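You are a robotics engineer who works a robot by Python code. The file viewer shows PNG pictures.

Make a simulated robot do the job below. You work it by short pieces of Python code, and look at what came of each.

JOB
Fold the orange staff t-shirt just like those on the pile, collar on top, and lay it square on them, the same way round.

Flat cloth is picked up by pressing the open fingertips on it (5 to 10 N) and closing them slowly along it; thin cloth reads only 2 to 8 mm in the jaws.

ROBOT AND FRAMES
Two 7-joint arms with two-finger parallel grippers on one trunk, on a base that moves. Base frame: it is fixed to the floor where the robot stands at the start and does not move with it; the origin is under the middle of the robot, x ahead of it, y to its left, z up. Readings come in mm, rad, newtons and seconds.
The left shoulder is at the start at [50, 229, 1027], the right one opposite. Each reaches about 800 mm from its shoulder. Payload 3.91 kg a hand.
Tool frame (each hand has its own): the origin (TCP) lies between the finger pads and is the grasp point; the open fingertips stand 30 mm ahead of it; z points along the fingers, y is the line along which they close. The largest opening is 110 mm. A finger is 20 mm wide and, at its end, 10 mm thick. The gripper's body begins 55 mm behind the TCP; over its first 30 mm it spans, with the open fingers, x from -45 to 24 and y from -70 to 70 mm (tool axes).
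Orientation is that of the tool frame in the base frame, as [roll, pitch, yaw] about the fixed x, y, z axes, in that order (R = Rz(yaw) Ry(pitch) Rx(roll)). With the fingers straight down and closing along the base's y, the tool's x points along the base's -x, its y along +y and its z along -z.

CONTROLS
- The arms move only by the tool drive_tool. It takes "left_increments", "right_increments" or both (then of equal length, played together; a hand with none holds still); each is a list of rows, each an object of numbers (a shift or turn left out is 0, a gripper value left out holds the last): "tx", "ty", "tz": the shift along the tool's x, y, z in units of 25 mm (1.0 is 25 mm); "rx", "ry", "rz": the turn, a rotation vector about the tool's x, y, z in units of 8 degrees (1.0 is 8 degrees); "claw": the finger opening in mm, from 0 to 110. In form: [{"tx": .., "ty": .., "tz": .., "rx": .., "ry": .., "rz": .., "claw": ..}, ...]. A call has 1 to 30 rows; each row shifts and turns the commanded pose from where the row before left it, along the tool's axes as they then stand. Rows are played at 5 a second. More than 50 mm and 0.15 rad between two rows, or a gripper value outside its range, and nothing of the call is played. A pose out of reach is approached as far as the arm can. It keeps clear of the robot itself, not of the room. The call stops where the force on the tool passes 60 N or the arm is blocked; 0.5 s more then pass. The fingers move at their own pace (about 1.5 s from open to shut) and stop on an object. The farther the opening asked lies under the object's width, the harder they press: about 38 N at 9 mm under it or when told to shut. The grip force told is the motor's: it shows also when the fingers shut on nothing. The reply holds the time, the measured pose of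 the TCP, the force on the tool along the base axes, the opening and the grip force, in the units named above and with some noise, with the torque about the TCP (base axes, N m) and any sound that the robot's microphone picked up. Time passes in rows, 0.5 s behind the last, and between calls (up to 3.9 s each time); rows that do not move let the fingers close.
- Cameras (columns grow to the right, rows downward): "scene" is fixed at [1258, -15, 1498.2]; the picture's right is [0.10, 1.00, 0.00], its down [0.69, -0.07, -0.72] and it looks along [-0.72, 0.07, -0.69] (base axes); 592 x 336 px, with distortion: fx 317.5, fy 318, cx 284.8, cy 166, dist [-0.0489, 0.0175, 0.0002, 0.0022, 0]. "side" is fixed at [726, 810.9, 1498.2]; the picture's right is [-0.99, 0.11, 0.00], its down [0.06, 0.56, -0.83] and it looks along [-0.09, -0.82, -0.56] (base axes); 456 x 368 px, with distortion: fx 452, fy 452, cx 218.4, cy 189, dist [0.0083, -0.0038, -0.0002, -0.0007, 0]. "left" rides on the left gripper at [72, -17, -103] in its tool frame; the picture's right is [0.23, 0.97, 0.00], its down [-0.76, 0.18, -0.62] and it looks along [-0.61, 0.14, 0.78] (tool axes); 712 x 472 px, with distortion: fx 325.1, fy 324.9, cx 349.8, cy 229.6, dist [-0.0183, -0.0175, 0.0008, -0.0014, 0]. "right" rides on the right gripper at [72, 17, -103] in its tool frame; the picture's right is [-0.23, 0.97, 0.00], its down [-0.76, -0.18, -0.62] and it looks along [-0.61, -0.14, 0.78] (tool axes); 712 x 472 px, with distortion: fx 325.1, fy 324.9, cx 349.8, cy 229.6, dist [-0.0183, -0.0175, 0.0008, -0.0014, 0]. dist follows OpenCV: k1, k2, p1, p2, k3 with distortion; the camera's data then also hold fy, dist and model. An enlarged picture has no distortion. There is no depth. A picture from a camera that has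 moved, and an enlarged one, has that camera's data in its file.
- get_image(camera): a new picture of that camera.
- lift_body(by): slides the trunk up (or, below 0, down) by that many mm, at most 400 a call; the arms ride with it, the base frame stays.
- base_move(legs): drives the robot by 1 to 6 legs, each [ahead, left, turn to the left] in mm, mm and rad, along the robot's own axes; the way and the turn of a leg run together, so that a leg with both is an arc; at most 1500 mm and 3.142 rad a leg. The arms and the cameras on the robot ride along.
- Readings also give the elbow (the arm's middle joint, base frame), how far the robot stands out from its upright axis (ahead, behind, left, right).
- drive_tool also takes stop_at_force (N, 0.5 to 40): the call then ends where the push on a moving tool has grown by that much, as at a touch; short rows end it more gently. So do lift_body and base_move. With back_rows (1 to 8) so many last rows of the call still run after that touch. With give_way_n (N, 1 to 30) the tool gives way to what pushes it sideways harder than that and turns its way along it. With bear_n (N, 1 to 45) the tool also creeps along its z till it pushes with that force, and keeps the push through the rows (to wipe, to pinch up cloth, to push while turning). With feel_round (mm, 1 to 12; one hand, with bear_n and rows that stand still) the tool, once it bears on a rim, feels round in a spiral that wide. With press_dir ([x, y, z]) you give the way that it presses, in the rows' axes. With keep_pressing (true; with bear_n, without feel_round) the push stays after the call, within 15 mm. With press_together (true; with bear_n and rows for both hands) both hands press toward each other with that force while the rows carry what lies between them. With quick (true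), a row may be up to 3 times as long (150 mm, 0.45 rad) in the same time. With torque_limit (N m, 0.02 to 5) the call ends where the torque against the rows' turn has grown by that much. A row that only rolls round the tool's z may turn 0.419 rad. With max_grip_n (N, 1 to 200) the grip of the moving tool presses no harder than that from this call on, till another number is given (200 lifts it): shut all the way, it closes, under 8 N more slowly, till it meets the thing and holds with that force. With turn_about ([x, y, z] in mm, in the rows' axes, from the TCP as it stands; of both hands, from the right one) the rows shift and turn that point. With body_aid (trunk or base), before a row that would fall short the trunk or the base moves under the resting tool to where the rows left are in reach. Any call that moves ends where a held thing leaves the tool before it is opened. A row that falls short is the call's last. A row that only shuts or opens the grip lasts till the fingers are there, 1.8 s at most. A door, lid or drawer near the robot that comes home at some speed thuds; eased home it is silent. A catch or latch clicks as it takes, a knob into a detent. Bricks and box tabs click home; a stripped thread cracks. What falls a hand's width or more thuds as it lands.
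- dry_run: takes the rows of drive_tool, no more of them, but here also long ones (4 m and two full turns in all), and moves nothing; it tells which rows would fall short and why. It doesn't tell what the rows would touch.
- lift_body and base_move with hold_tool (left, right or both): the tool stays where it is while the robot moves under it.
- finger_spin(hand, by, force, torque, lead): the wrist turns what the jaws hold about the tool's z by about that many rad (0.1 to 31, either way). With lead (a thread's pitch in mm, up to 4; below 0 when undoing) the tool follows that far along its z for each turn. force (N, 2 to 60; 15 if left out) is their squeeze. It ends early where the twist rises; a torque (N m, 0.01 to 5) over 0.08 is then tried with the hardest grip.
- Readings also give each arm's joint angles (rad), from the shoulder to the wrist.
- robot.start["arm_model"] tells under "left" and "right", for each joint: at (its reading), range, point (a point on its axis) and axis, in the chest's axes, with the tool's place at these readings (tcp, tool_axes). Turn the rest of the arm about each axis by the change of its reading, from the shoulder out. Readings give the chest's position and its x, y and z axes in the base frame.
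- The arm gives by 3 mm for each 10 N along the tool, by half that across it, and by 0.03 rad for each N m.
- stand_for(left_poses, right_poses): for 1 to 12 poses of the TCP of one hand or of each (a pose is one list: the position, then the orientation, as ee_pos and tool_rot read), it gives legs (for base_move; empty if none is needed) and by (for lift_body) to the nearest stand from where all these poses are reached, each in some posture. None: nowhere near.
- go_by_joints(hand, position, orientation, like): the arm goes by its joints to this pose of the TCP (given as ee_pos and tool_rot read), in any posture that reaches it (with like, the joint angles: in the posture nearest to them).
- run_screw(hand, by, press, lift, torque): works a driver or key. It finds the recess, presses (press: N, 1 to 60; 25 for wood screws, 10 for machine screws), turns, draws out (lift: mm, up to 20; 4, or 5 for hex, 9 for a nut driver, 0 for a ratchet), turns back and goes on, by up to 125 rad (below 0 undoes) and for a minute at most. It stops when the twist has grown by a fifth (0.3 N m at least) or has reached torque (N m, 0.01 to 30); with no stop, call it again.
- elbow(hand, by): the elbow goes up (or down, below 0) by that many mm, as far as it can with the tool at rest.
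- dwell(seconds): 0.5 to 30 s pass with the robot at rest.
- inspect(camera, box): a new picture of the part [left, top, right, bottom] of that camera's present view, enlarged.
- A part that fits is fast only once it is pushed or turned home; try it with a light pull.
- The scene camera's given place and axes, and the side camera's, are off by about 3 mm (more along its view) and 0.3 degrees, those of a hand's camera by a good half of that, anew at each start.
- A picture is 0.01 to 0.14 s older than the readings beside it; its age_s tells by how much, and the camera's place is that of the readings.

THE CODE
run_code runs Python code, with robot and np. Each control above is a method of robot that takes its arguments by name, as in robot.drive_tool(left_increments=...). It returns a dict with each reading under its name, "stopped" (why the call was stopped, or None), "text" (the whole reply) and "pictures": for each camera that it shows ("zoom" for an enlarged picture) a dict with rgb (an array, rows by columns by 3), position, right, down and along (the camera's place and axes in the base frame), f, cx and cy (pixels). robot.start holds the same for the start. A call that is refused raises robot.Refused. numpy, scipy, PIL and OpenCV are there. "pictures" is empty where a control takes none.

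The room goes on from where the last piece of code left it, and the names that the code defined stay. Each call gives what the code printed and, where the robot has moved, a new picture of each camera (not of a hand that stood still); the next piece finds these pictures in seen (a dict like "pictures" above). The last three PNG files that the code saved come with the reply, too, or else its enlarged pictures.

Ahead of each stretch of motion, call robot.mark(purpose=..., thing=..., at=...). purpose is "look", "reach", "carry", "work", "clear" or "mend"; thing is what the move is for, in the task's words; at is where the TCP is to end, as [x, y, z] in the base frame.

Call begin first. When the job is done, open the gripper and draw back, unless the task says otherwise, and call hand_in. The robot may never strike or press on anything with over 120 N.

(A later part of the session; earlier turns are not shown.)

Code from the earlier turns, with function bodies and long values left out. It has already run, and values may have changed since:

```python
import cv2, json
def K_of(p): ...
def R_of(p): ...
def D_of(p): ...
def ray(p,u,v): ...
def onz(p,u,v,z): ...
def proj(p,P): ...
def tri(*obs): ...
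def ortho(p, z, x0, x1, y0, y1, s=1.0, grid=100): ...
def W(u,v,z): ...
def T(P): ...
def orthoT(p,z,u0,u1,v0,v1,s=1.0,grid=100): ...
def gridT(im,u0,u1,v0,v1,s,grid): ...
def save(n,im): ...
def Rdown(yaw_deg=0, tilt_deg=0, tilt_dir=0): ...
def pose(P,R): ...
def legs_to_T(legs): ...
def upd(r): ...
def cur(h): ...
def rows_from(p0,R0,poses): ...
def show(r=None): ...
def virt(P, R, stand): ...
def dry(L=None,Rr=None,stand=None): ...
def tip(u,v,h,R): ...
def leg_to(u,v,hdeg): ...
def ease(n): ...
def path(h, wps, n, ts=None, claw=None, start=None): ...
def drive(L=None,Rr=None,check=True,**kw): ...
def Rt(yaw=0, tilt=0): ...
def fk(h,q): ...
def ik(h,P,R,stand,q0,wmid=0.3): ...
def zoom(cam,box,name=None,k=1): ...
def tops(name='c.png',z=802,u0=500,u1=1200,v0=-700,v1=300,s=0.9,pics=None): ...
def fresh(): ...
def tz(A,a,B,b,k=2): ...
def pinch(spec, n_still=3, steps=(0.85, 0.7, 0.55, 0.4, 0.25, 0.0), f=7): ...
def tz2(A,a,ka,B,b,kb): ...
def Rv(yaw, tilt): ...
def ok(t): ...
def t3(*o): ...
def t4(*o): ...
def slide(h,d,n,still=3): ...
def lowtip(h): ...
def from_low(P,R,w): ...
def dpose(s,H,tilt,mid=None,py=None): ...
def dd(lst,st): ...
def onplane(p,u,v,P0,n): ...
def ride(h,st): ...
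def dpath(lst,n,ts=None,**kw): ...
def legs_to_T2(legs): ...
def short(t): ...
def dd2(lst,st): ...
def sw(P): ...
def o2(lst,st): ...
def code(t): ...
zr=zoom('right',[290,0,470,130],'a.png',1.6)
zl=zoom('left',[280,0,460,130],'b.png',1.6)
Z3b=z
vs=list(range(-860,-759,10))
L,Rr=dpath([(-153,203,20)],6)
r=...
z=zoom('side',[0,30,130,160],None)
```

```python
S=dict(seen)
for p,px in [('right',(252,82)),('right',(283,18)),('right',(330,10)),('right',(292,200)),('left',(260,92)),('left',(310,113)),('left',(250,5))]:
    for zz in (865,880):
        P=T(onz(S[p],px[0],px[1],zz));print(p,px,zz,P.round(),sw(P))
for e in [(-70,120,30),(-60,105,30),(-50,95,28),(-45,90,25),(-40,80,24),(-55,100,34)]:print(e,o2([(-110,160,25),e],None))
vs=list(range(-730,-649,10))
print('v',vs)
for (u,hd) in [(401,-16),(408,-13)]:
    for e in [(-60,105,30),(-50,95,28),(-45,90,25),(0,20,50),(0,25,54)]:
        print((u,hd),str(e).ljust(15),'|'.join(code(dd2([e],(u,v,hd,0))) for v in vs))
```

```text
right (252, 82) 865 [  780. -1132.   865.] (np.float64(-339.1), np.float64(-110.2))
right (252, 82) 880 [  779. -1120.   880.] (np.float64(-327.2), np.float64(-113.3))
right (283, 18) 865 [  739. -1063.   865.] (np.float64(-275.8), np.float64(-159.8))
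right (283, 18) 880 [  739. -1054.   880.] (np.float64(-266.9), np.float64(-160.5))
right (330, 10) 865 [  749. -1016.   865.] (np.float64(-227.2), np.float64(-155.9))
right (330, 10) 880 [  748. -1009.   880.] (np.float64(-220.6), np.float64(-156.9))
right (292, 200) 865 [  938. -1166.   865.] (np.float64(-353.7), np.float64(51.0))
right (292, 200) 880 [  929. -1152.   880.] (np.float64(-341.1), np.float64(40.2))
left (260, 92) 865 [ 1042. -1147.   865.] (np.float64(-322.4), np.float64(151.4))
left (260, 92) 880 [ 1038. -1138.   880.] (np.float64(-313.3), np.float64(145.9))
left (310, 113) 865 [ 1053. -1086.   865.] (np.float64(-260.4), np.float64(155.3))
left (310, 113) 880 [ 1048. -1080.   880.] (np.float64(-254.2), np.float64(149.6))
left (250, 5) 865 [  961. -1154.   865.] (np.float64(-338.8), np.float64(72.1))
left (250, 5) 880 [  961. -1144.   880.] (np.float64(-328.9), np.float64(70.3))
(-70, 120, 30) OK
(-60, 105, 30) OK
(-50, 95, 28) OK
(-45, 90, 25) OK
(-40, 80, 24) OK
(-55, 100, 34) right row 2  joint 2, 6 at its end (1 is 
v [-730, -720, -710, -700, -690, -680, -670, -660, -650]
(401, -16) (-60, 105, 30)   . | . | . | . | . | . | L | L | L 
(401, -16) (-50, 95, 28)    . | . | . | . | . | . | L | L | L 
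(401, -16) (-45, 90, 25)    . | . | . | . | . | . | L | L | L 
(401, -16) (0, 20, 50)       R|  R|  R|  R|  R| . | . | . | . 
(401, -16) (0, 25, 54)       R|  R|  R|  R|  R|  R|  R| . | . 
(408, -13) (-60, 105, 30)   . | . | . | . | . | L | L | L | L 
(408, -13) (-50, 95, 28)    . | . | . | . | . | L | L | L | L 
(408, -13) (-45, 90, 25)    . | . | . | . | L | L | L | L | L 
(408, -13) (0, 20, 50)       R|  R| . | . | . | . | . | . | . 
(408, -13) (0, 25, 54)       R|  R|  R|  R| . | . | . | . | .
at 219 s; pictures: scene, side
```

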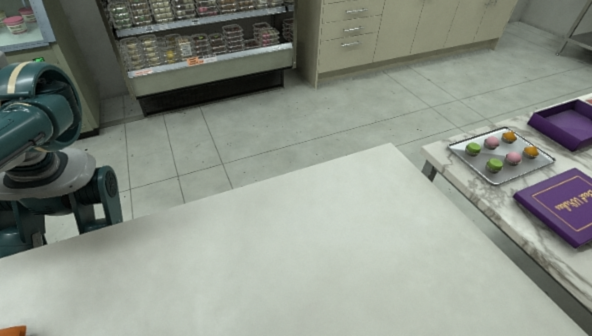

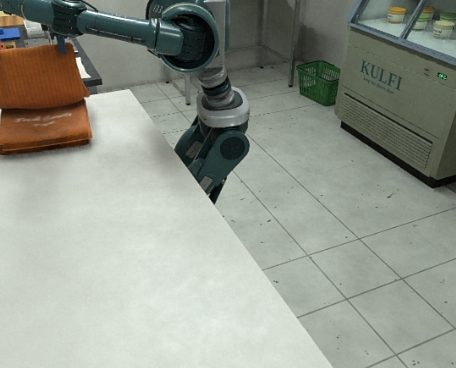

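```python
L,Rr=dpath([(-108,158,25),(-56,102,29)],9)
r=drive(L,Rr)
if r is not None:
    r=robot.base_move(legs=[leg_to(407,-699,-13)],hold_tool='both');show(r)
z=zoom('side',[0,30,130,160],None)
save('a.png',cv2.resize(np.clip(z['rgb'].astype(float)*1.3,0,255).astype(np.uint8),None,fx=2.2,fy=2.2,interpolation=cv2.INTER_CUBIC));Z4=z
```

```text
stopped: None t 220.9
left T [1029.1 -864.9  986.3] tip [1027.1 -879.1  960. ] z [-0.07 -0.48 -0.88] y [ 0.12  0.87 -0.48] F [-0.1 -0.2  0.3] w 7.3 g 19.0 q [1.58, 0.48, -1.56, 0.99, 1.98, -1.29, 0.61] elb [ 818. -573. 1147.]
right T [ 823.3 -835.8  986.5] tip [ 821.4 -850.2  960.2] z [-0.06 -0.48 -0.88] y [ 0.12  0.87 -0.48] F [-0.6 -0.7 -0.3] w 7.3 g 23.7 q [1.86, -0.41, -1.91, 1.04, -1.28, 1.8, -1.94] elb [ 678. -994. 1216.]
base [ 401.4 -822.2] -16.0 chest z 1143.7 [660.0, 300.0, 410.0, 300.0]
stopped: None t 224.3
left T [1029.5 -864.6  986.2] tip [1027.5 -879.1  960. ] z [-0.07 -0.48 -0.87] y [ 0.12  0.86 -0.49] F [-0.1  0.  -0.1] w 7.3 g 19.5 q [1.57, -0.11, -1.49, 0.31, 1.95, -1.35, 0.47] elb [ 791. -607. 1147.]
right T [ 823.7 -835.8  986.4] tip [ 821.8 -850.1  960.1] z [-0.07 -0.48 -0.88] y [ 0.12  0.87 -0.48] F [-0.8 -0.5 -0.5] w 7.3 g 23.7 q [1.91, 0.04, -1.96, 1.5, -1.34, 1.72, -1.89] elb [ 689. -991. 1243.]
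base [ 403.2 -690.6] -13.3 chest z 1146.7 [690.0, 300.0, 300.0, 300.0]
at 224 s; pictures: scene, right, left, side, a.png
```

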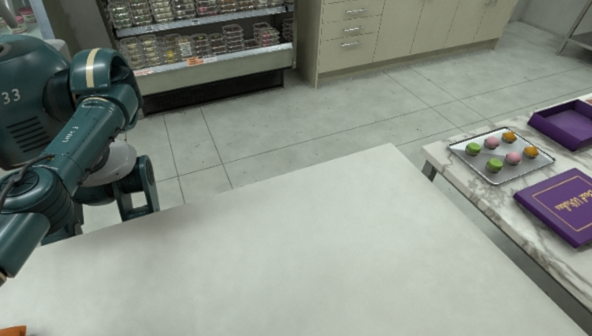

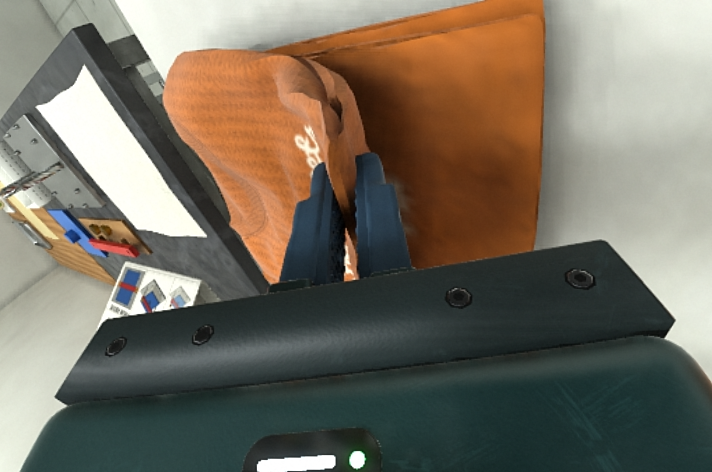

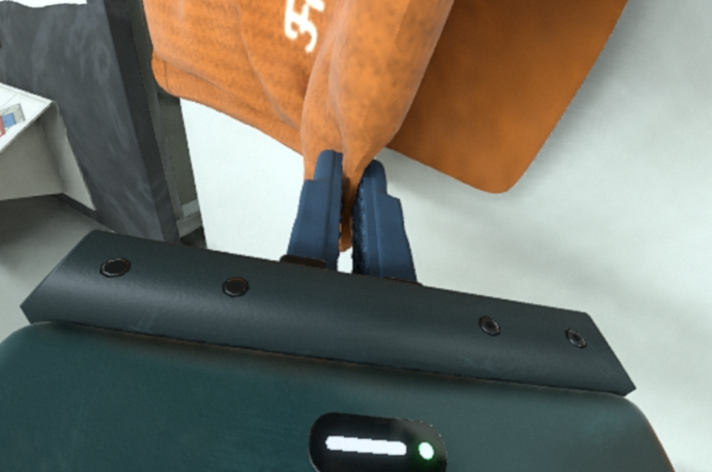

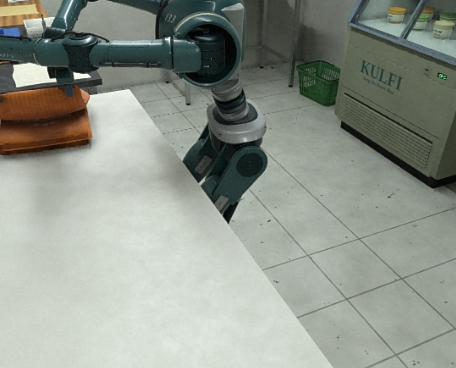

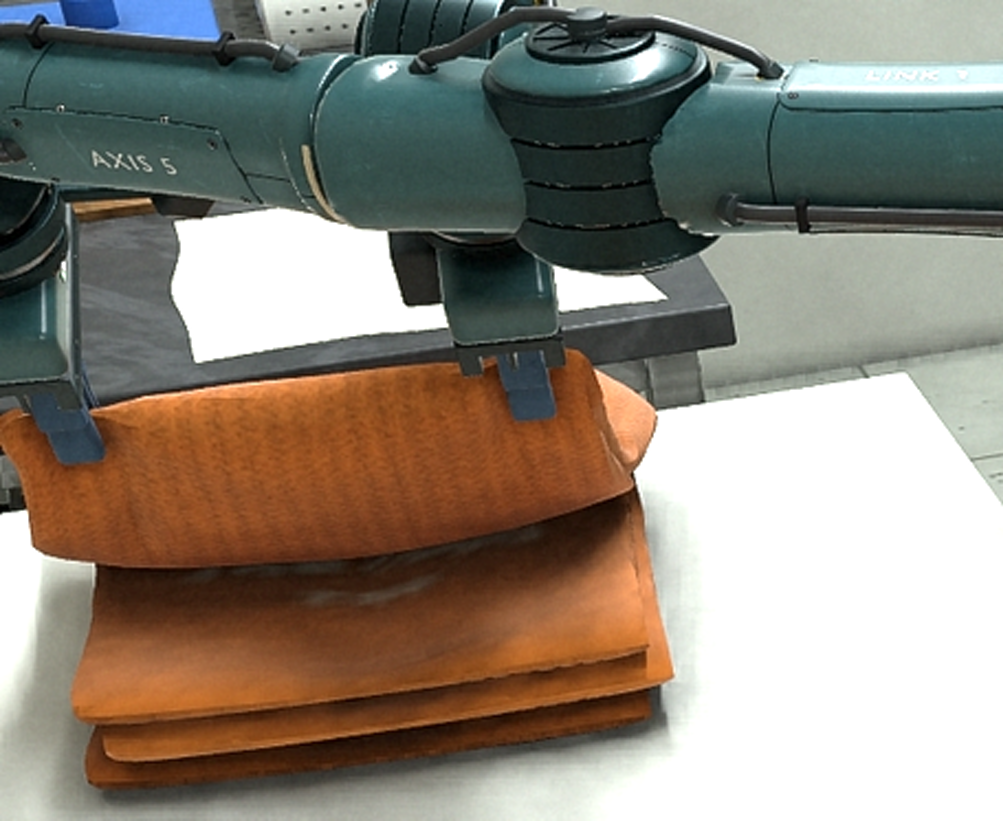

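```python
S2=dict(seen)
print('near corner',t4((S['right'],252,82,1),(S2['right'],163,98,1)),t4((S['right'],283,18,1),(S2['right'],180,54,1)))
print('far corner',t4((S['left'],260,92,1),(S2['left'],158,88,1)))
for p,px in [('right',(163,98)),('right',(180,54)),('right',(205,49)),('right',(268,53)),('right',(222,193)),('right',(232,225)),('left',(158,88)),('left',(200,104)),('left',(255,130)),('left',(300,152)),('left',(143,3))]:
    for zz in (865,880):
        P=T(onz(S2[p],px[0],px[1],zz));print(p,px,zz,P.round(),sw(P))
print('pile corners',[sw(T(onz(S2[p],*px,853))) for p,px in [('right',(543,13)),('left',(503,192))]])
for p,px in [((Z4),(657,418)),(Z4,(635,470)),(Z4,(35,545)),(Z4,(590,360)),(Z4,(0,415))]:
    for zz in (870,885,900,975):
        P=T(onz(p,px[0]/2.2,px[1]/2.2,zz));print(px,zz,P.round(),sw(P))
for e in [(0,25,50),(0,25,54),(5,25,52),(10,25,50),(0,30,56)]:print(e,o2([(-22,58,40),e],None))
```

```text
near corner (array([  773.1, -1134.1,   860.4]), [7.6, 7.6]) (array([  738.5, -1068.6,   856.1]), [0.1, 0.1])
far corner (array([ 1044.7, -1144.5,   869.5]), [3.9, 3.9])
right (163, 98) 865 [  766. -1123.   865.] (np.float64(-331.7), np.float64(-126.0))
right (163, 98) 880 [  765. -1096.   880.] (np.float64(-305.3), np.float64(-129.6))
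right (180, 54) 865 [  739. -1056.   865.] (np.float64(-268.2), np.float64(-160.2))
right (180, 54) 880 [  741. -1034.   880.] (np.float64(-246.5), np.float64(-161.3))
right (205, 49) 865 [  745. -1021.   865.] (np.float64(-232.8), np.float64(-158.8))
right (205, 49) 880 [  746. -1002.   880.] (np.float64(-213.7), np.float64(-160.0))
right (268, 53) 865 [ 766. -956.  865.] (np.float64(-166.4), np.float64(-145.9))
right (268, 53) 880 [ 766. -942.  880.] (np.float64(-152.2), np.float64(-148.0))
right (222, 193) 865 [  886. -1129.   865.] (np.float64(-323.2), np.float64(-5.5))
right (222, 193) 880 [  877. -1102.   880.] (np.float64(-297.5), np.float64(-18.0))
right (232, 225) 865 [  938. -1155.   865.] (np.float64(-342.6), np.float64(49.5))
right (232, 225) 880 [  925. -1126.   880.] (np.float64(-315.4), np.float64(33.1))
left (158, 88) 865 [ 1051. -1152.   865.] (np.float64(-325.9), np.float64(160.5))
left (158, 88) 880 [ 1045. -1129.   880.] (np.float64(-304.0), np.float64(151.7))
left (200, 104) 865 [ 1055. -1092.   865.] (np.float64(-265.6), np.float64(157.1))
left (200, 104) 880 [ 1048. -1073.   880.] (np.float64(-247.8), np.float64(148.5))
left (255, 130) 865 [ 1063. -1024.   865.] (np.float64(-197.1), np.float64(157.6))
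left (255, 130) 880 [ 1056. -1010.   880.] (np.float64(-184.0), np.float64(149.0))
left (300, 152) 865 [1070. -974.  865.] (np.float64(-147.1), np.float64(158.5))
left (300, 152) 880 [1063. -964.  880.] (np.float64(-137.5), np.float64(149.8))
left (143, 3) 865 [  976. -1151.   865.] (np.float64(-333.9), np.float64(86.3))
left (143, 3) 880 [  975. -1128.   880.] (np.float64(-311.5), np.float64(82.6))
pile corners [(np.float64(13.5), np.float64(-138.3)), (np.float64(12.8), np.float64(125.2))]
(657, 418) 870 [  746. -1010.   870.] (np.float64(-221.6), np.float64(-158.8))
(657, 418) 885 [ 751. -972.  885.] (np.float64(-183.8), np.float64(-159.0))
(657, 418) 900 [ 755. -935.  900.] (np.float64(-146.0), np.float64(-159.2))
(657, 418) 975 [ 777. -747.  975.] (np.float64(43.1), np.float64(-160.2))
(635, 470) 870 [ 770. -941.  870.] (np.float64(-150.9), np.float64(-143.2))
(635, 470) 885 [ 774. -905.  885.] (np.float64(-114.8), np.float64(-143.8))
(635, 470) 900 [ 778. -870.  900.] (np.float64(-78.7), np.float64(-144.3))
(635, 470) 975 [ 797. -690.  975.] (np.float64(101.9), np.float64(-147.1))
(35, 545) 870 [1071. -968.  870.] (np.float64(-140.7), np.float64(158.0))
(35, 545) 885 [1067. -931.  885.] (np.float64(-104.8), np.float64(150.2))
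(35, 545) 900 [1064. -895.  900.] (np.float64(-68.9), np.float64(142.5))
(35, 545) 975 [1047. -712.  975.] (np.float64(110.5), np.float64(103.7))
(590, 360) 870 [  767. -1114.   870.] (np.float64(-322.5), np.float64(-126.0))
(590, 360) 885 [  771. -1074.   885.] (np.float64(-282.3), np.float64(-127.0))
(590, 360) 900 [  774. -1034.   900.] (np.float64(-242.0), np.float64(-128.0))
(590, 360) 975 [ 794. -833.  975.] (np.float64(-40.9), np.float64(-132.9))
(0, 415) 870 [ 1086. -1162.   870.] (np.float64(-331.2), np.float64(196.7))
(0, 415) 885 [ 1082. -1121.   885.] (np.float64(-290.8), np.float64(188.1))
(0, 415) 900 [ 1079. -1079.   900.] (np.float64(-250.4), np.float64(179.4))
(0, 415) 975 [1060. -873.  975.] (np.float64(-48.2), np.float64(136.0))
(0, 25, 50) OK
(0, 25, 54) right row 2  joint 2, 6 at its end (1 is 
(5, 25, 52) right row 2  joint 2, 6 at its end (1 is 
(10, 25, 50) OK
(0, 30, 56) right row 2  joint 2, 6 at its end (1 is
at 224 s; pictures: scene, side
```

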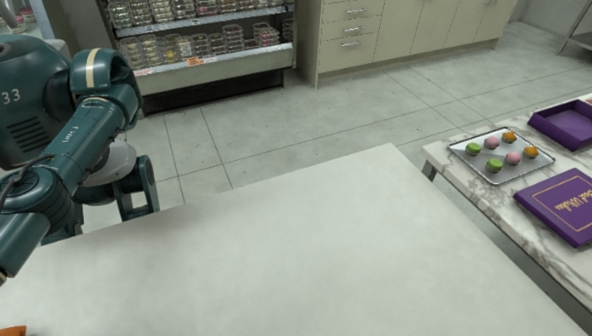

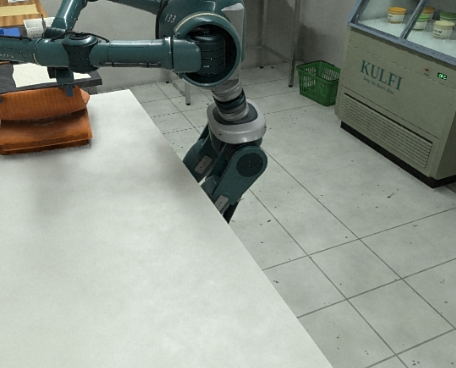

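```python
L,Rr=dpath([(-24,60,40),(-2,25,50)],9)
r=drive(L,Rr)
z=zoom('side',[0,50,130,170],None)
save('a.png',cv2.resize(np.clip(z['rgb'].astype(float)*1.3,0,255).astype(np.uint8),None,fx=2.2,fy=2.2,interpolation=cv2.INTER_CUBIC));Z5=z
```

```text
stopped: None t 226.5
left T [1036.8 -802.6  902.1] tip [1033.8 -825.4  882.9] z [-0.1  -0.76 -0.64] y [ 0.09  0.63 -0.77] F [-0.3 -0.4  0.5] w 7.3 g 19.7 q [1.27, 0.24, -1.28, 0.66, 2.07, -1.13, 0.25] elb [ 805. -498. 1062.]
right T [ 831.  -773.8  901.8] tip [ 827.7 -796.5  882.5] z [-0.11 -0.76 -0.64] y [ 0.09  0.64 -0.76] F [-0.4 -0.8 -0.4] w 7.3 g 24.0 q [1.62, -0.41, -2.15, 0.99, -1.47, 1.93, -1.92] elb [ 703. -858. 1150.]
base [ 403.2 -690.6] -13.3 chest z 1146.8 [680.0, 300.0, 350.0, 300.0]
at 227 s; pictures: scene, right, left, side, a.png
```

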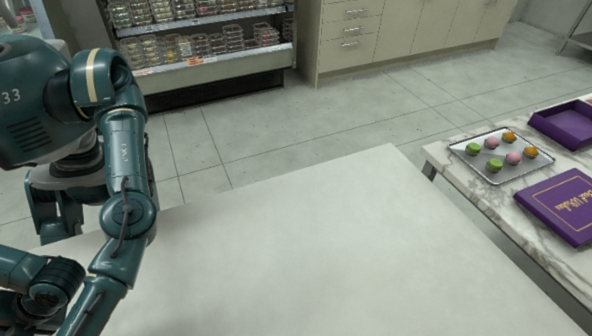

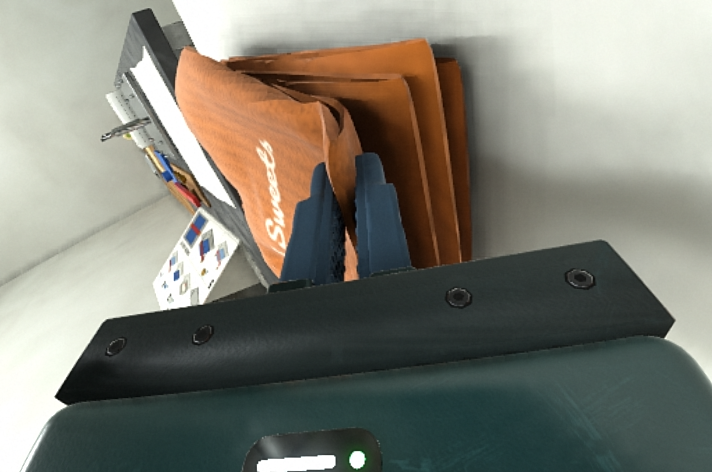

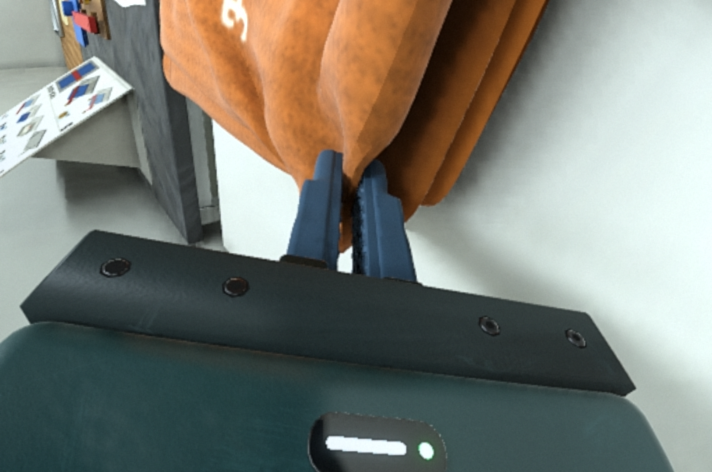

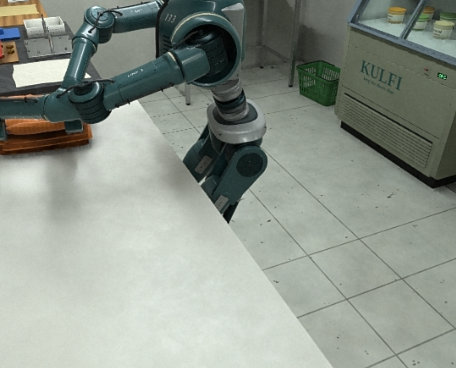

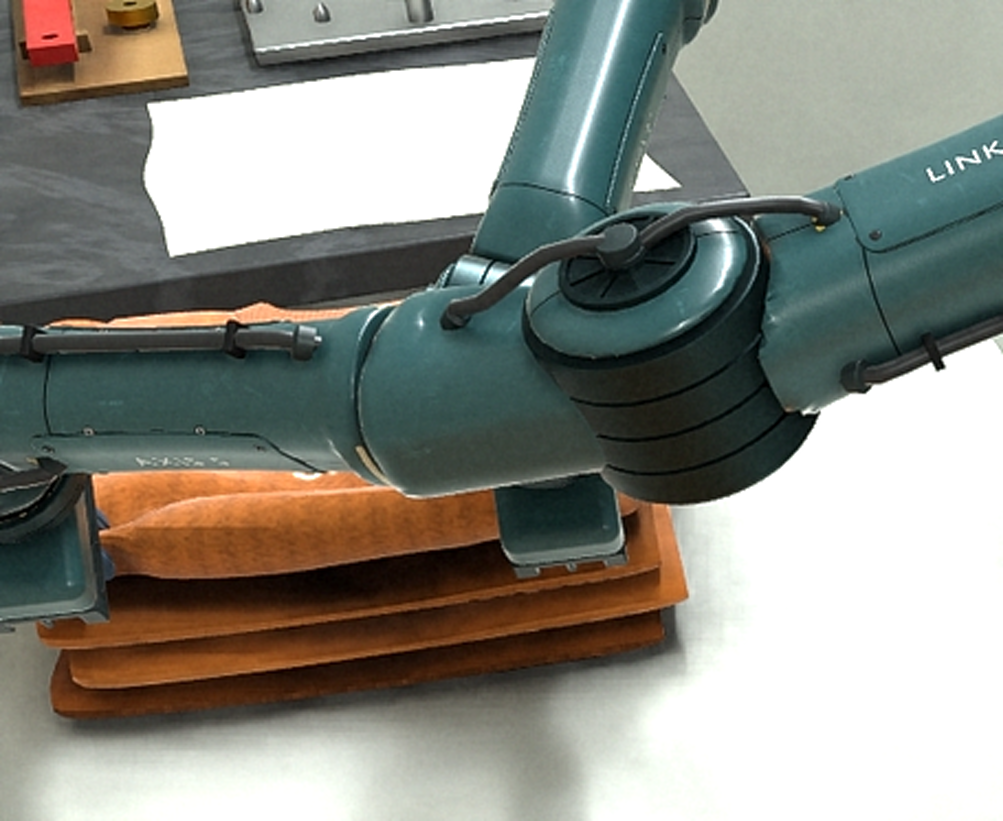

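```python
S3=dict(seen)
zr=zoom('right',[150,20,490,300],'a.png',1.6);zl=zoom('left',[130,0,560,280],'b.png',1.6)
for p,px in [('right',(176,88)),('right',(184,48)),('left',(163,75))]:
    for zz in (856,865,875):
        P=T(onz(S3[p],px[0],px[1],zz));print(p,px,zz,P.round(),sw(P))
for px in [(262,302),(150,314),(50,323),(390,303)]:
    for zz in (870,880,890):
        P=T(onz(Z5,px[0]/2.2,px[1]/2.2,zz));print(px,zz,P.round(),sw(P))
print('nose near',t4((Z5,635,508,2.2),(S3['right'],330,100,1)))
print('pile NF',t4((Z5,658,567,2.2),(S3['right'],405,76,1)),'2nd',t4((Z5,688,598,2.2),(S3['right'],428,40,1)),'3rd',t4((Z5,663,630,2.2),(S3['right'],458,60,1)))
```

```text
right (176, 88) 856 [  763. -1191.   856.] (np.float64(-399.9), np.float64(-120.3))
right (176, 88) 865 [  764. -1145.   865.] (np.float64(-353.6), np.float64(-125.2))
right (176, 88) 875 [  765. -1093.   875.] (np.float64(-302.2), np.float64(-130.5))
right (184, 48) 856 [  735. -1058.   856.] (np.float64(-271.1), np.float64(-163.9))
right (184, 48) 865 [  739. -1024.   865.] (np.float64(-236.4), np.float64(-164.8))
right (184, 48) 875 [ 742. -985.  875.] (np.float64(-197.8), np.float64(-165.8))
left (163, 75) 856 [ 1061. -1218.   856.] (np.float64(-390.2), np.float64(179.4))
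left (163, 75) 865 [ 1055. -1182.   865.] (np.float64(-355.5), np.float64(168.8))
left (163, 75) 875 [ 1048. -1143.   875.] (np.float64(-317.1), np.float64(157.0))
(262, 302) 870 [  939. -1115.   870.] (np.float64(-302.5), np.float64(45.5))
(262, 302) 880 [  939. -1088.   880.] (np.float64(-276.0), np.float64(42.2))
(262, 302) 890 [  939. -1061.   890.] (np.float64(-249.5), np.float64(38.8))
(150, 314) 870 [  994. -1121.   870.] (np.float64(-302.0), np.float64(100.7))
(150, 314) 880 [  993. -1094.   880.] (np.float64(-275.5), np.float64(96.5))
(150, 314) 890 [  992. -1067.   890.] (np.float64(-249.0), np.float64(92.2))
(50, 323) 870 [ 1042. -1129.   870.] (np.float64(-303.9), np.float64(149.5))
(50, 323) 880 [ 1041. -1102.   880.] (np.float64(-277.4), np.float64(144.5))
(50, 323) 890 [ 1039. -1075.   890.] (np.float64(-250.9), np.float64(139.4))
(390, 303) 870 [  878. -1087.   870.] (np.float64(-282.0), np.float64(-19.0))
(390, 303) 880 [  879. -1060.   880.] (np.float64(-255.9), np.float64(-21.3))
(390, 303) 890 [  880. -1034.   890.] (np.float64(-229.7), np.float64(-23.7))
nose near (array([ 799.4, -835.1,  851.6]), [3.5, 3.5])
pile NF (array([ 797.3, -793.1,  837.2]), [1.3, 1.3]) 2nd (array([ 786.6, -791.6,  819.1]), [1.4, 1.4]) 3rd (array([ 800.4, -785.5,  807.9]), [0.7, 0.7])
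at 227 s; pictures: a.png, b.png
```

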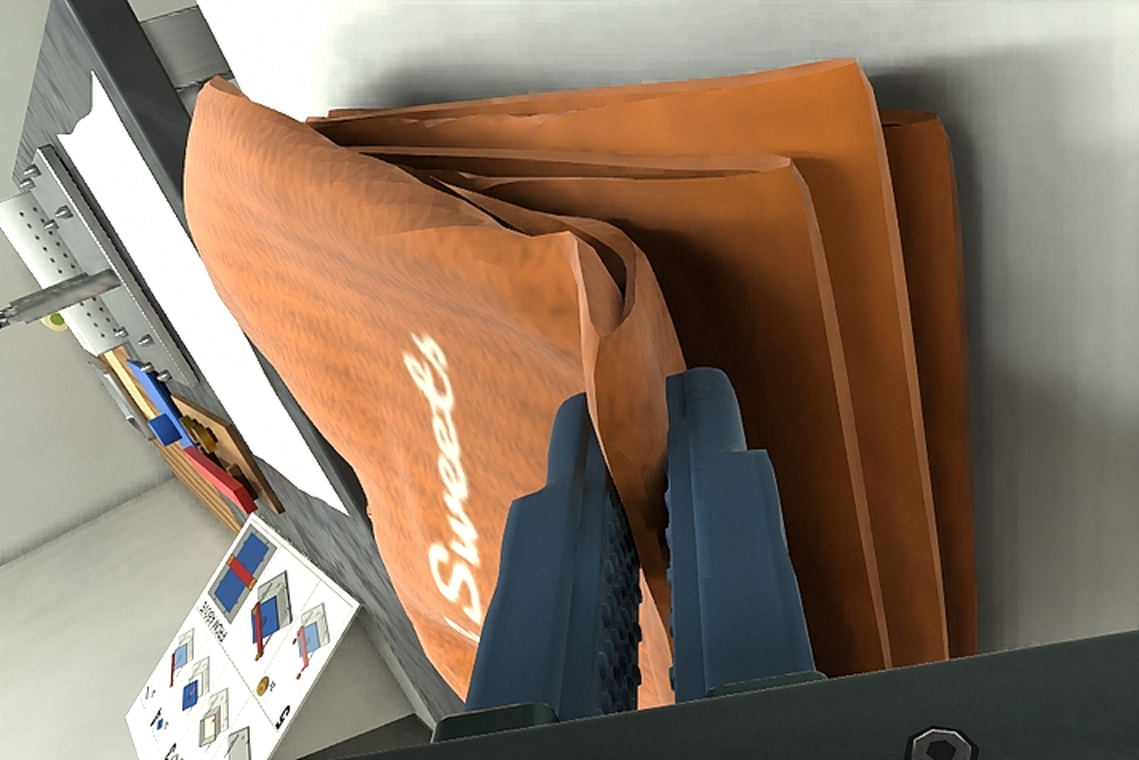

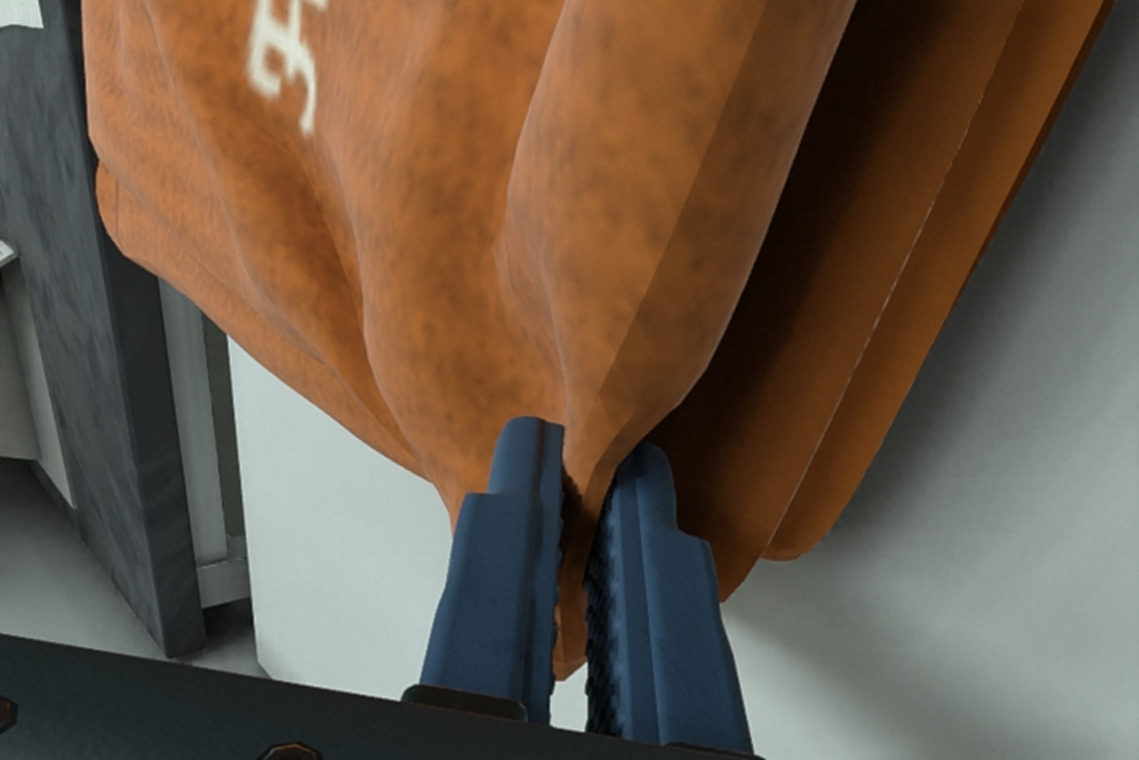

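```python
for lst in ([(20,24,45),(42,28,39),(48,100,33),(35,210,26)],[(20,24,44),(40,28,37),(45,100,30),(30,210,24)],[(20,24,44),(40,28,37),(45,100,30),(20,200,24)]):
    print(lst,o2(lst,None))
```

```text
[(20, 24, 45), (42, 28, 39), (48, 100, 33), (35, 210, 26)] OK
[(20, 24, 44), (40, 28, 37), (45, 100, 30), (30, 210, 24)] OK
[(20, 24, 44), (40, 28, 37), (45, 100, 30), (20, 200, 24)] OK
at 227 s; pictures: scene, side
```

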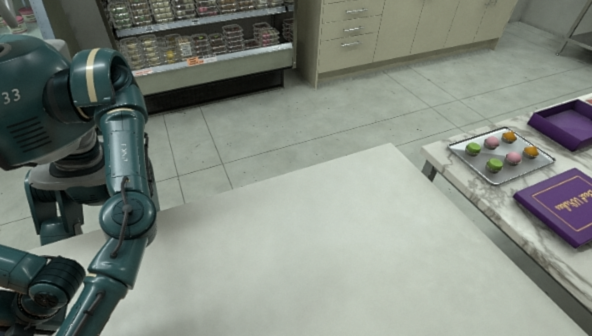

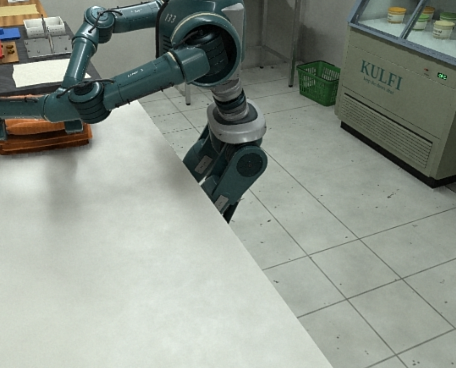

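```python
lst=[(22,31,44),(44,42,37),(47,105,30),(30,210,24)]
ps=[dpose(*x) for x in lst]
robot.mark(purpose='clear',thing='orange staff t-shirt',at=[float(x) for x in ps[-1][1][0]])
ts=[0.2,0.38,0.64,1.0]
n=14
cl=[36]*5+[40,46,52,58,60,60,60,60,60]
L=[(*cur('left'),36)]+path('left',[p[0] for p in ps],n,ts,claw=cl)
Rr=[(*cur('right'),36)]+path('right',[p[1] for p in ps],n,ts,claw=cl)
r=drive(L,Rr)
z=zoom('side',[0,70,110,170],None)
save('a.png',cv2.resize(z['rgb'],None,fx=2.4,fy=2.4,interpolation=cv2.INTER_CUBIC));Z6=z
```

```text
stopped: None t 231.0
left T [1039.6 -781.9 1095.9] tip [1037.9 -793.8 1068.4] z [-0.06 -0.4  -0.92] y [ 0.13  0.91 -0.4 ] F [-0.2  0.4  0.5] w 60.8 g 0.1 q [1.76, 0.09, -1.49, 0.49, 1.94, -1.58, 0.55] elb [ 805. -546. 1207.]
right T [ 833.5 -751.8 1095.9] tip [ 831.8 -764.  1068.5] z [-0.06 -0.41 -0.91] y [ 0.13  0.9  -0.41] F [-0.7 -0.3 -0.2] w 60.8 g 0.1 q [2.11, -0.17, -1.86, 1.2, -1.11, 1.83, -2.0] elb [ 673. -921. 1296.]
base [ 403.2 -690.6] -13.3 chest z 1146.6 [680.0, 300.0, 300.0, 300.0]
at 231 s; pictures: scene, right, left, side, a.png
```

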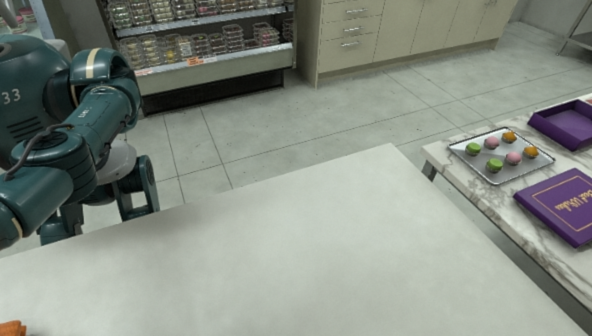

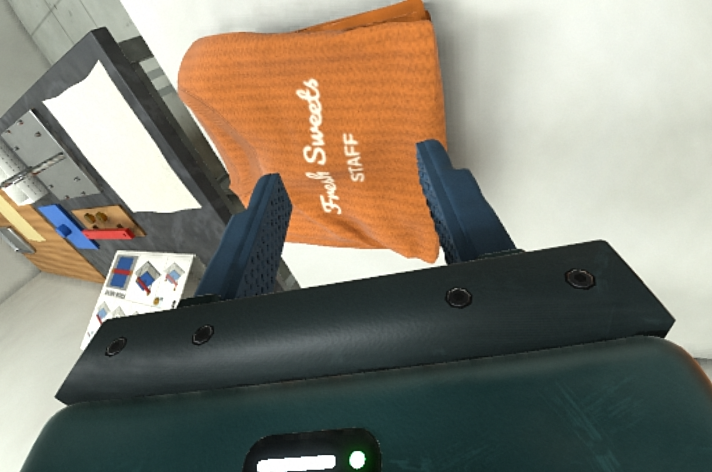

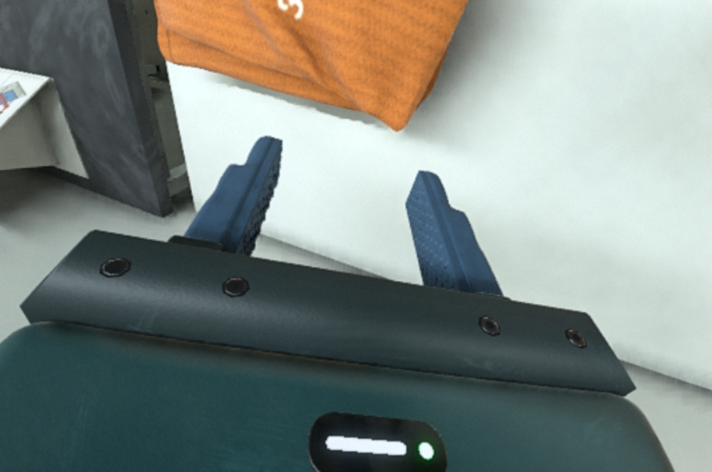

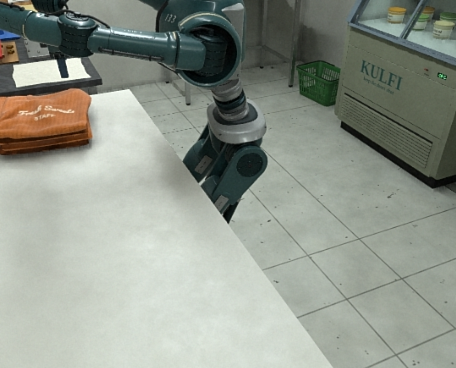

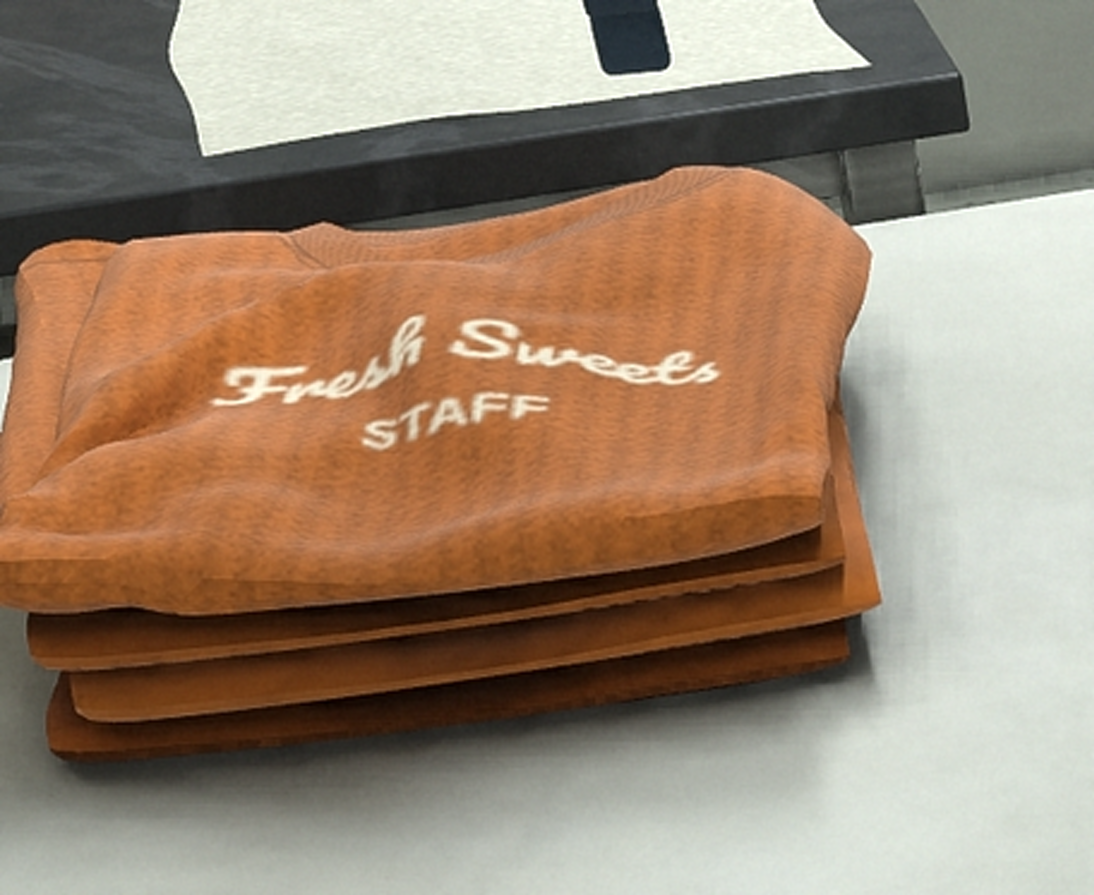

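```python
S4=dict(seen)
zr=zoom('right',[160,0,500,290],'a.png',1.7);zl=zoom('left',[130,0,500,180],'b.png',1.6)
im=orthoT(S4['right'],872,700,1120,-1200,-740,s=2.0,grid=50)
def poly(im,pts,u1,v1,s,col):
    q=np.array([[(v1-p[1])*s,(u1-p[0])*s] for p in pts]).round().astype(np.int32);cv2.polylines(im,[q],True,col,1)
im=np.ascontiguousarray(im);poly(im,[(797,-790),(1070,-820),(1034,-1126),(759,-1095)],1120,-740,2.0,(0,0,255))
save('c.png',im)
```

```text
at 231 s; pictures: a.png, b.png, c.png
```

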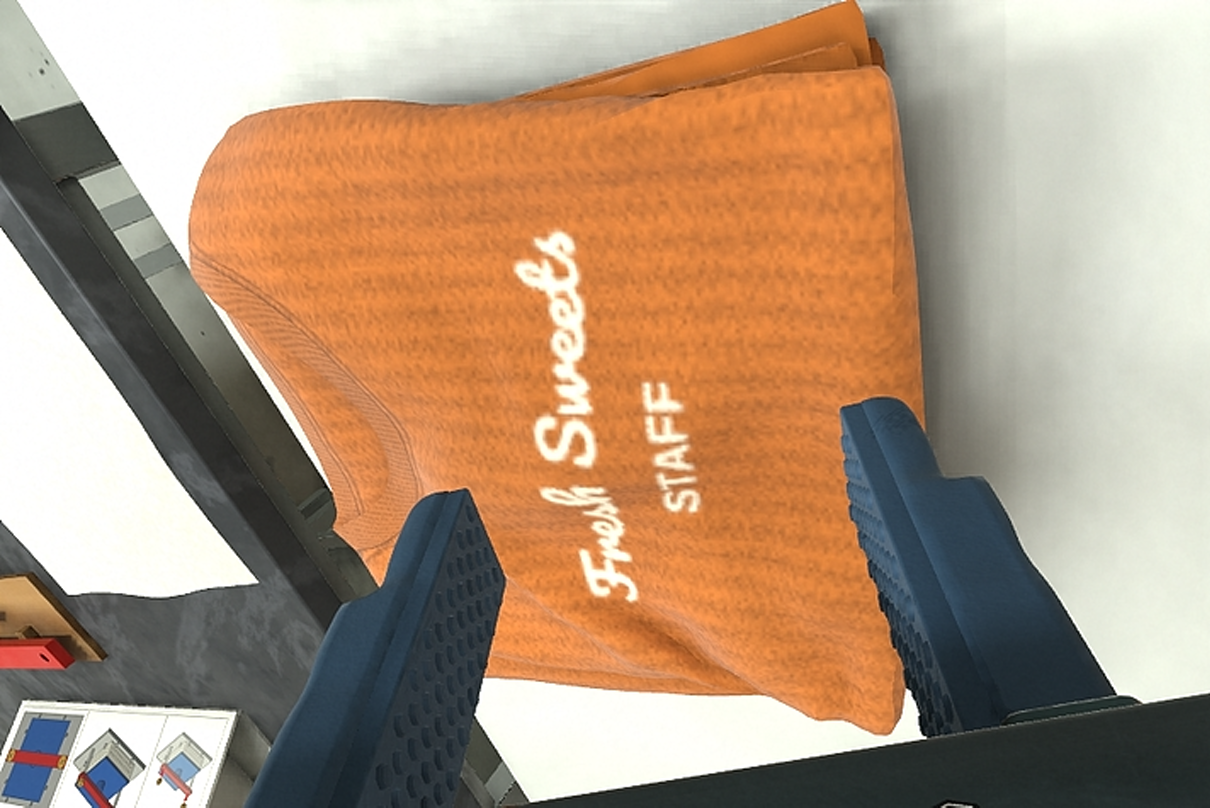

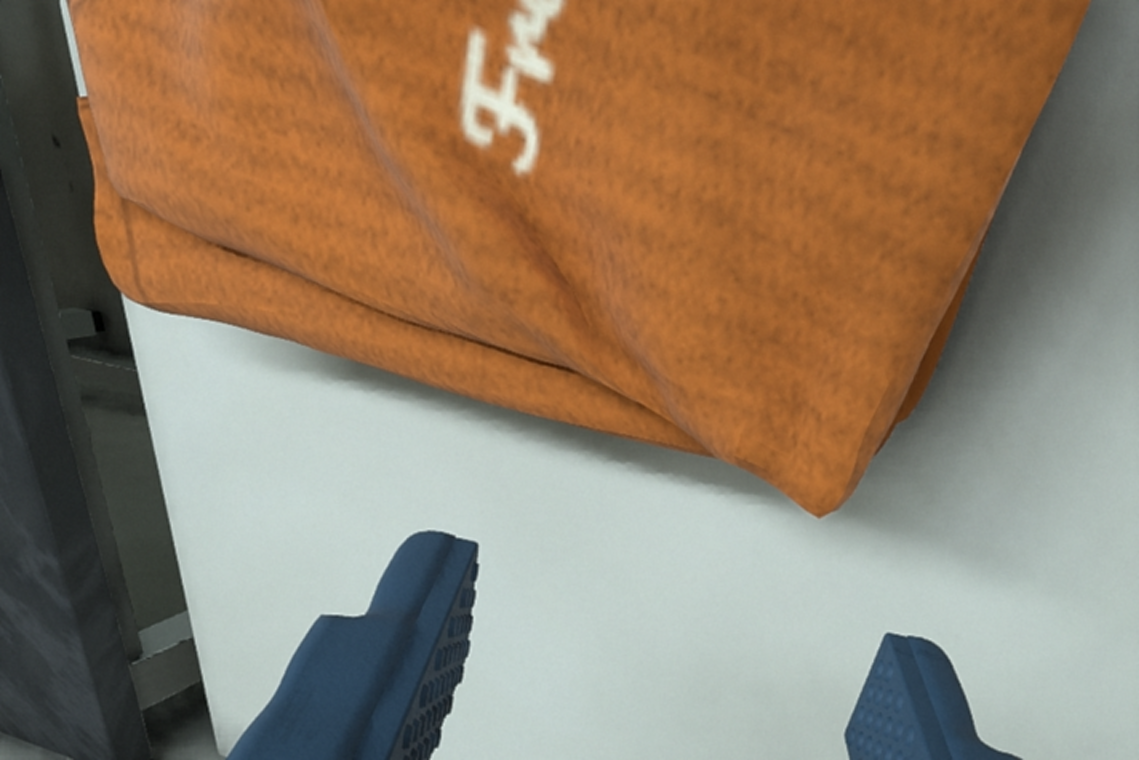

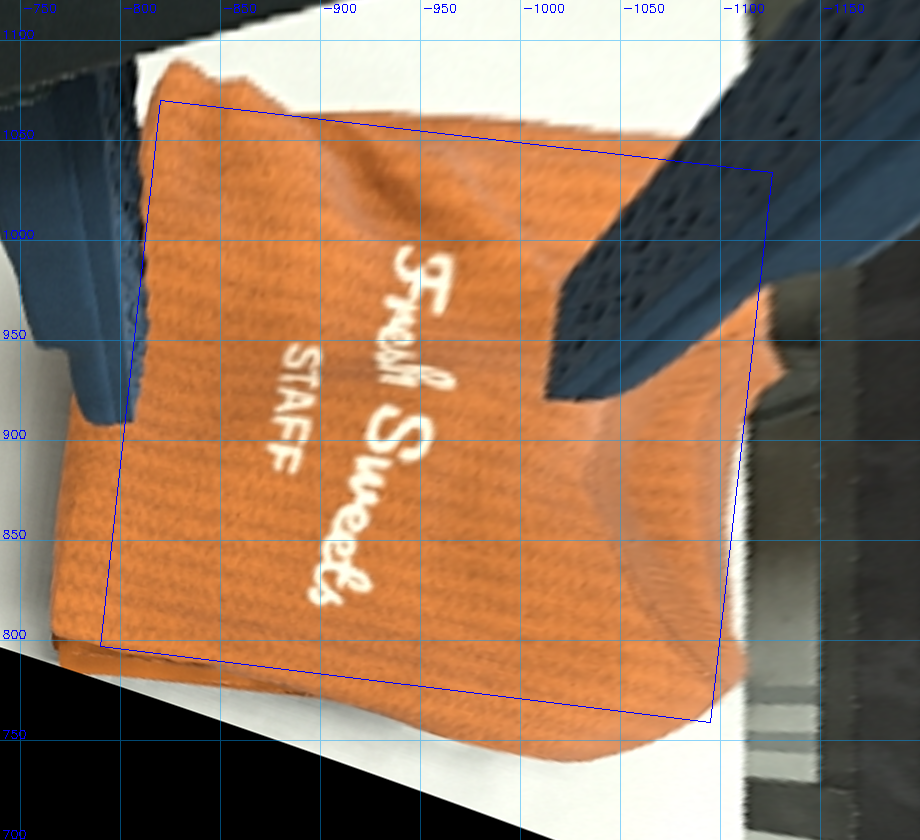

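```python
def m(n,*o):
    P,e=t4(*o);print(n,P,e,[float(x) for x in sw(P)]);return P
k6=2.4
m('F foot',(Z6,214,402,k6),(zr,634,600,1.7),(zl,518,170,1.6))
m('s end',(Z6,718,374,k6),(zr,560,232,1.7))
m('S of STAFF',(Z6,366,446,k6),(zr,695,510,1.7))
m('last F',(Z6,548,397,k6),(zr,646,384,1.7))
m('collar far tip',(Z6,328,223,k6),(zr,333,528,1.7))
m('collar near tip',(Z6,742,169,k6),(zr,190,246,1.7))
m('near shoulder',(Z6,870,255,k6),(zr,245,118,1.7))
m('nose near top',(Z6,820,498,k6),(zr,880,68,1.7))
m('nose far',(zl,820,515,1.6),(zr,888,733,1.7))
m('hem far',(Z6,18,268,k6),(zl,135,300,1.6))
m('far shoulder',(Z6,122,245,k6),(zl,118,195,1.6))
m('pile NF',(Z6,843,562,k6),(zr,848,44,1.7))
m('pile 2nd NF',(Z6,880,601,k6),(zr,858,2,1.7))
zs=zoom('scene',[0,300,60,336],'a.png',1.5)
z=zoom('side',[0,80,60,165],None);save('b.png',cv2.resize(z['rgb'],None,fx=2.6,fy=2.6,interpolation=cv2.INTER_CUBIC))
z=zoom('side',[45,80,105,165],None);save('c.png',cv2.resize(z['rgb'],None,fx=2.6,fy=2.6,interpolation=cv2.INTER_CUBIC))
```

```text
F foot [ 990.6 -935.8  877. ] [2.6, 3.2, 2.3] [-118.6, 74.6]
s end [ 818.5 -898.2  870.1] [1.0, 1.0] [-102.2, -100.8]
S of STAFF [ 944.9 -883.5  872.6] [2.9, 2.9] [-72.3, 22.9]
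last F [ 880.3 -879.1  880.8] [1.8, 1.8] [-75.8, -41.8]
collar far tip [  940.  -1150.    856.1] [2.6, 2.6] [-337.4, 50.5]
collar near tip [  774.9 -1110.3   865.6] [1.2, 1.2] [-318.1, -118.2]
near shoulder [  737.5 -1053.9   843.3] [0.1, 0.1] [-266.7, -162.2]
nose near top [ 802.9 -765.7  875.8] [0.7, 0.7] [27.4, -132.4]
nose far [1068.4 -816.1  893.1] [0.1, 0.1] [9.7, 137.2]
hem far [ 1055.3 -1133.6   860.4] [0.4, 0.4] [-307.0, 162.9]
far shoulder [ 1015.8 -1123.6   867.2] [0.7, 0.7] [-301.9, 122.5]
pile NF [ 797.  -783.4  841.6] [0.4, 0.4] [9.1, -136.1]
pile 2nd NF [ 787.4 -782.1  824.7] [0.9, 0.9] [9.2, -145.8]
at 231 s; pictures: a.png, b.png, c.png
```

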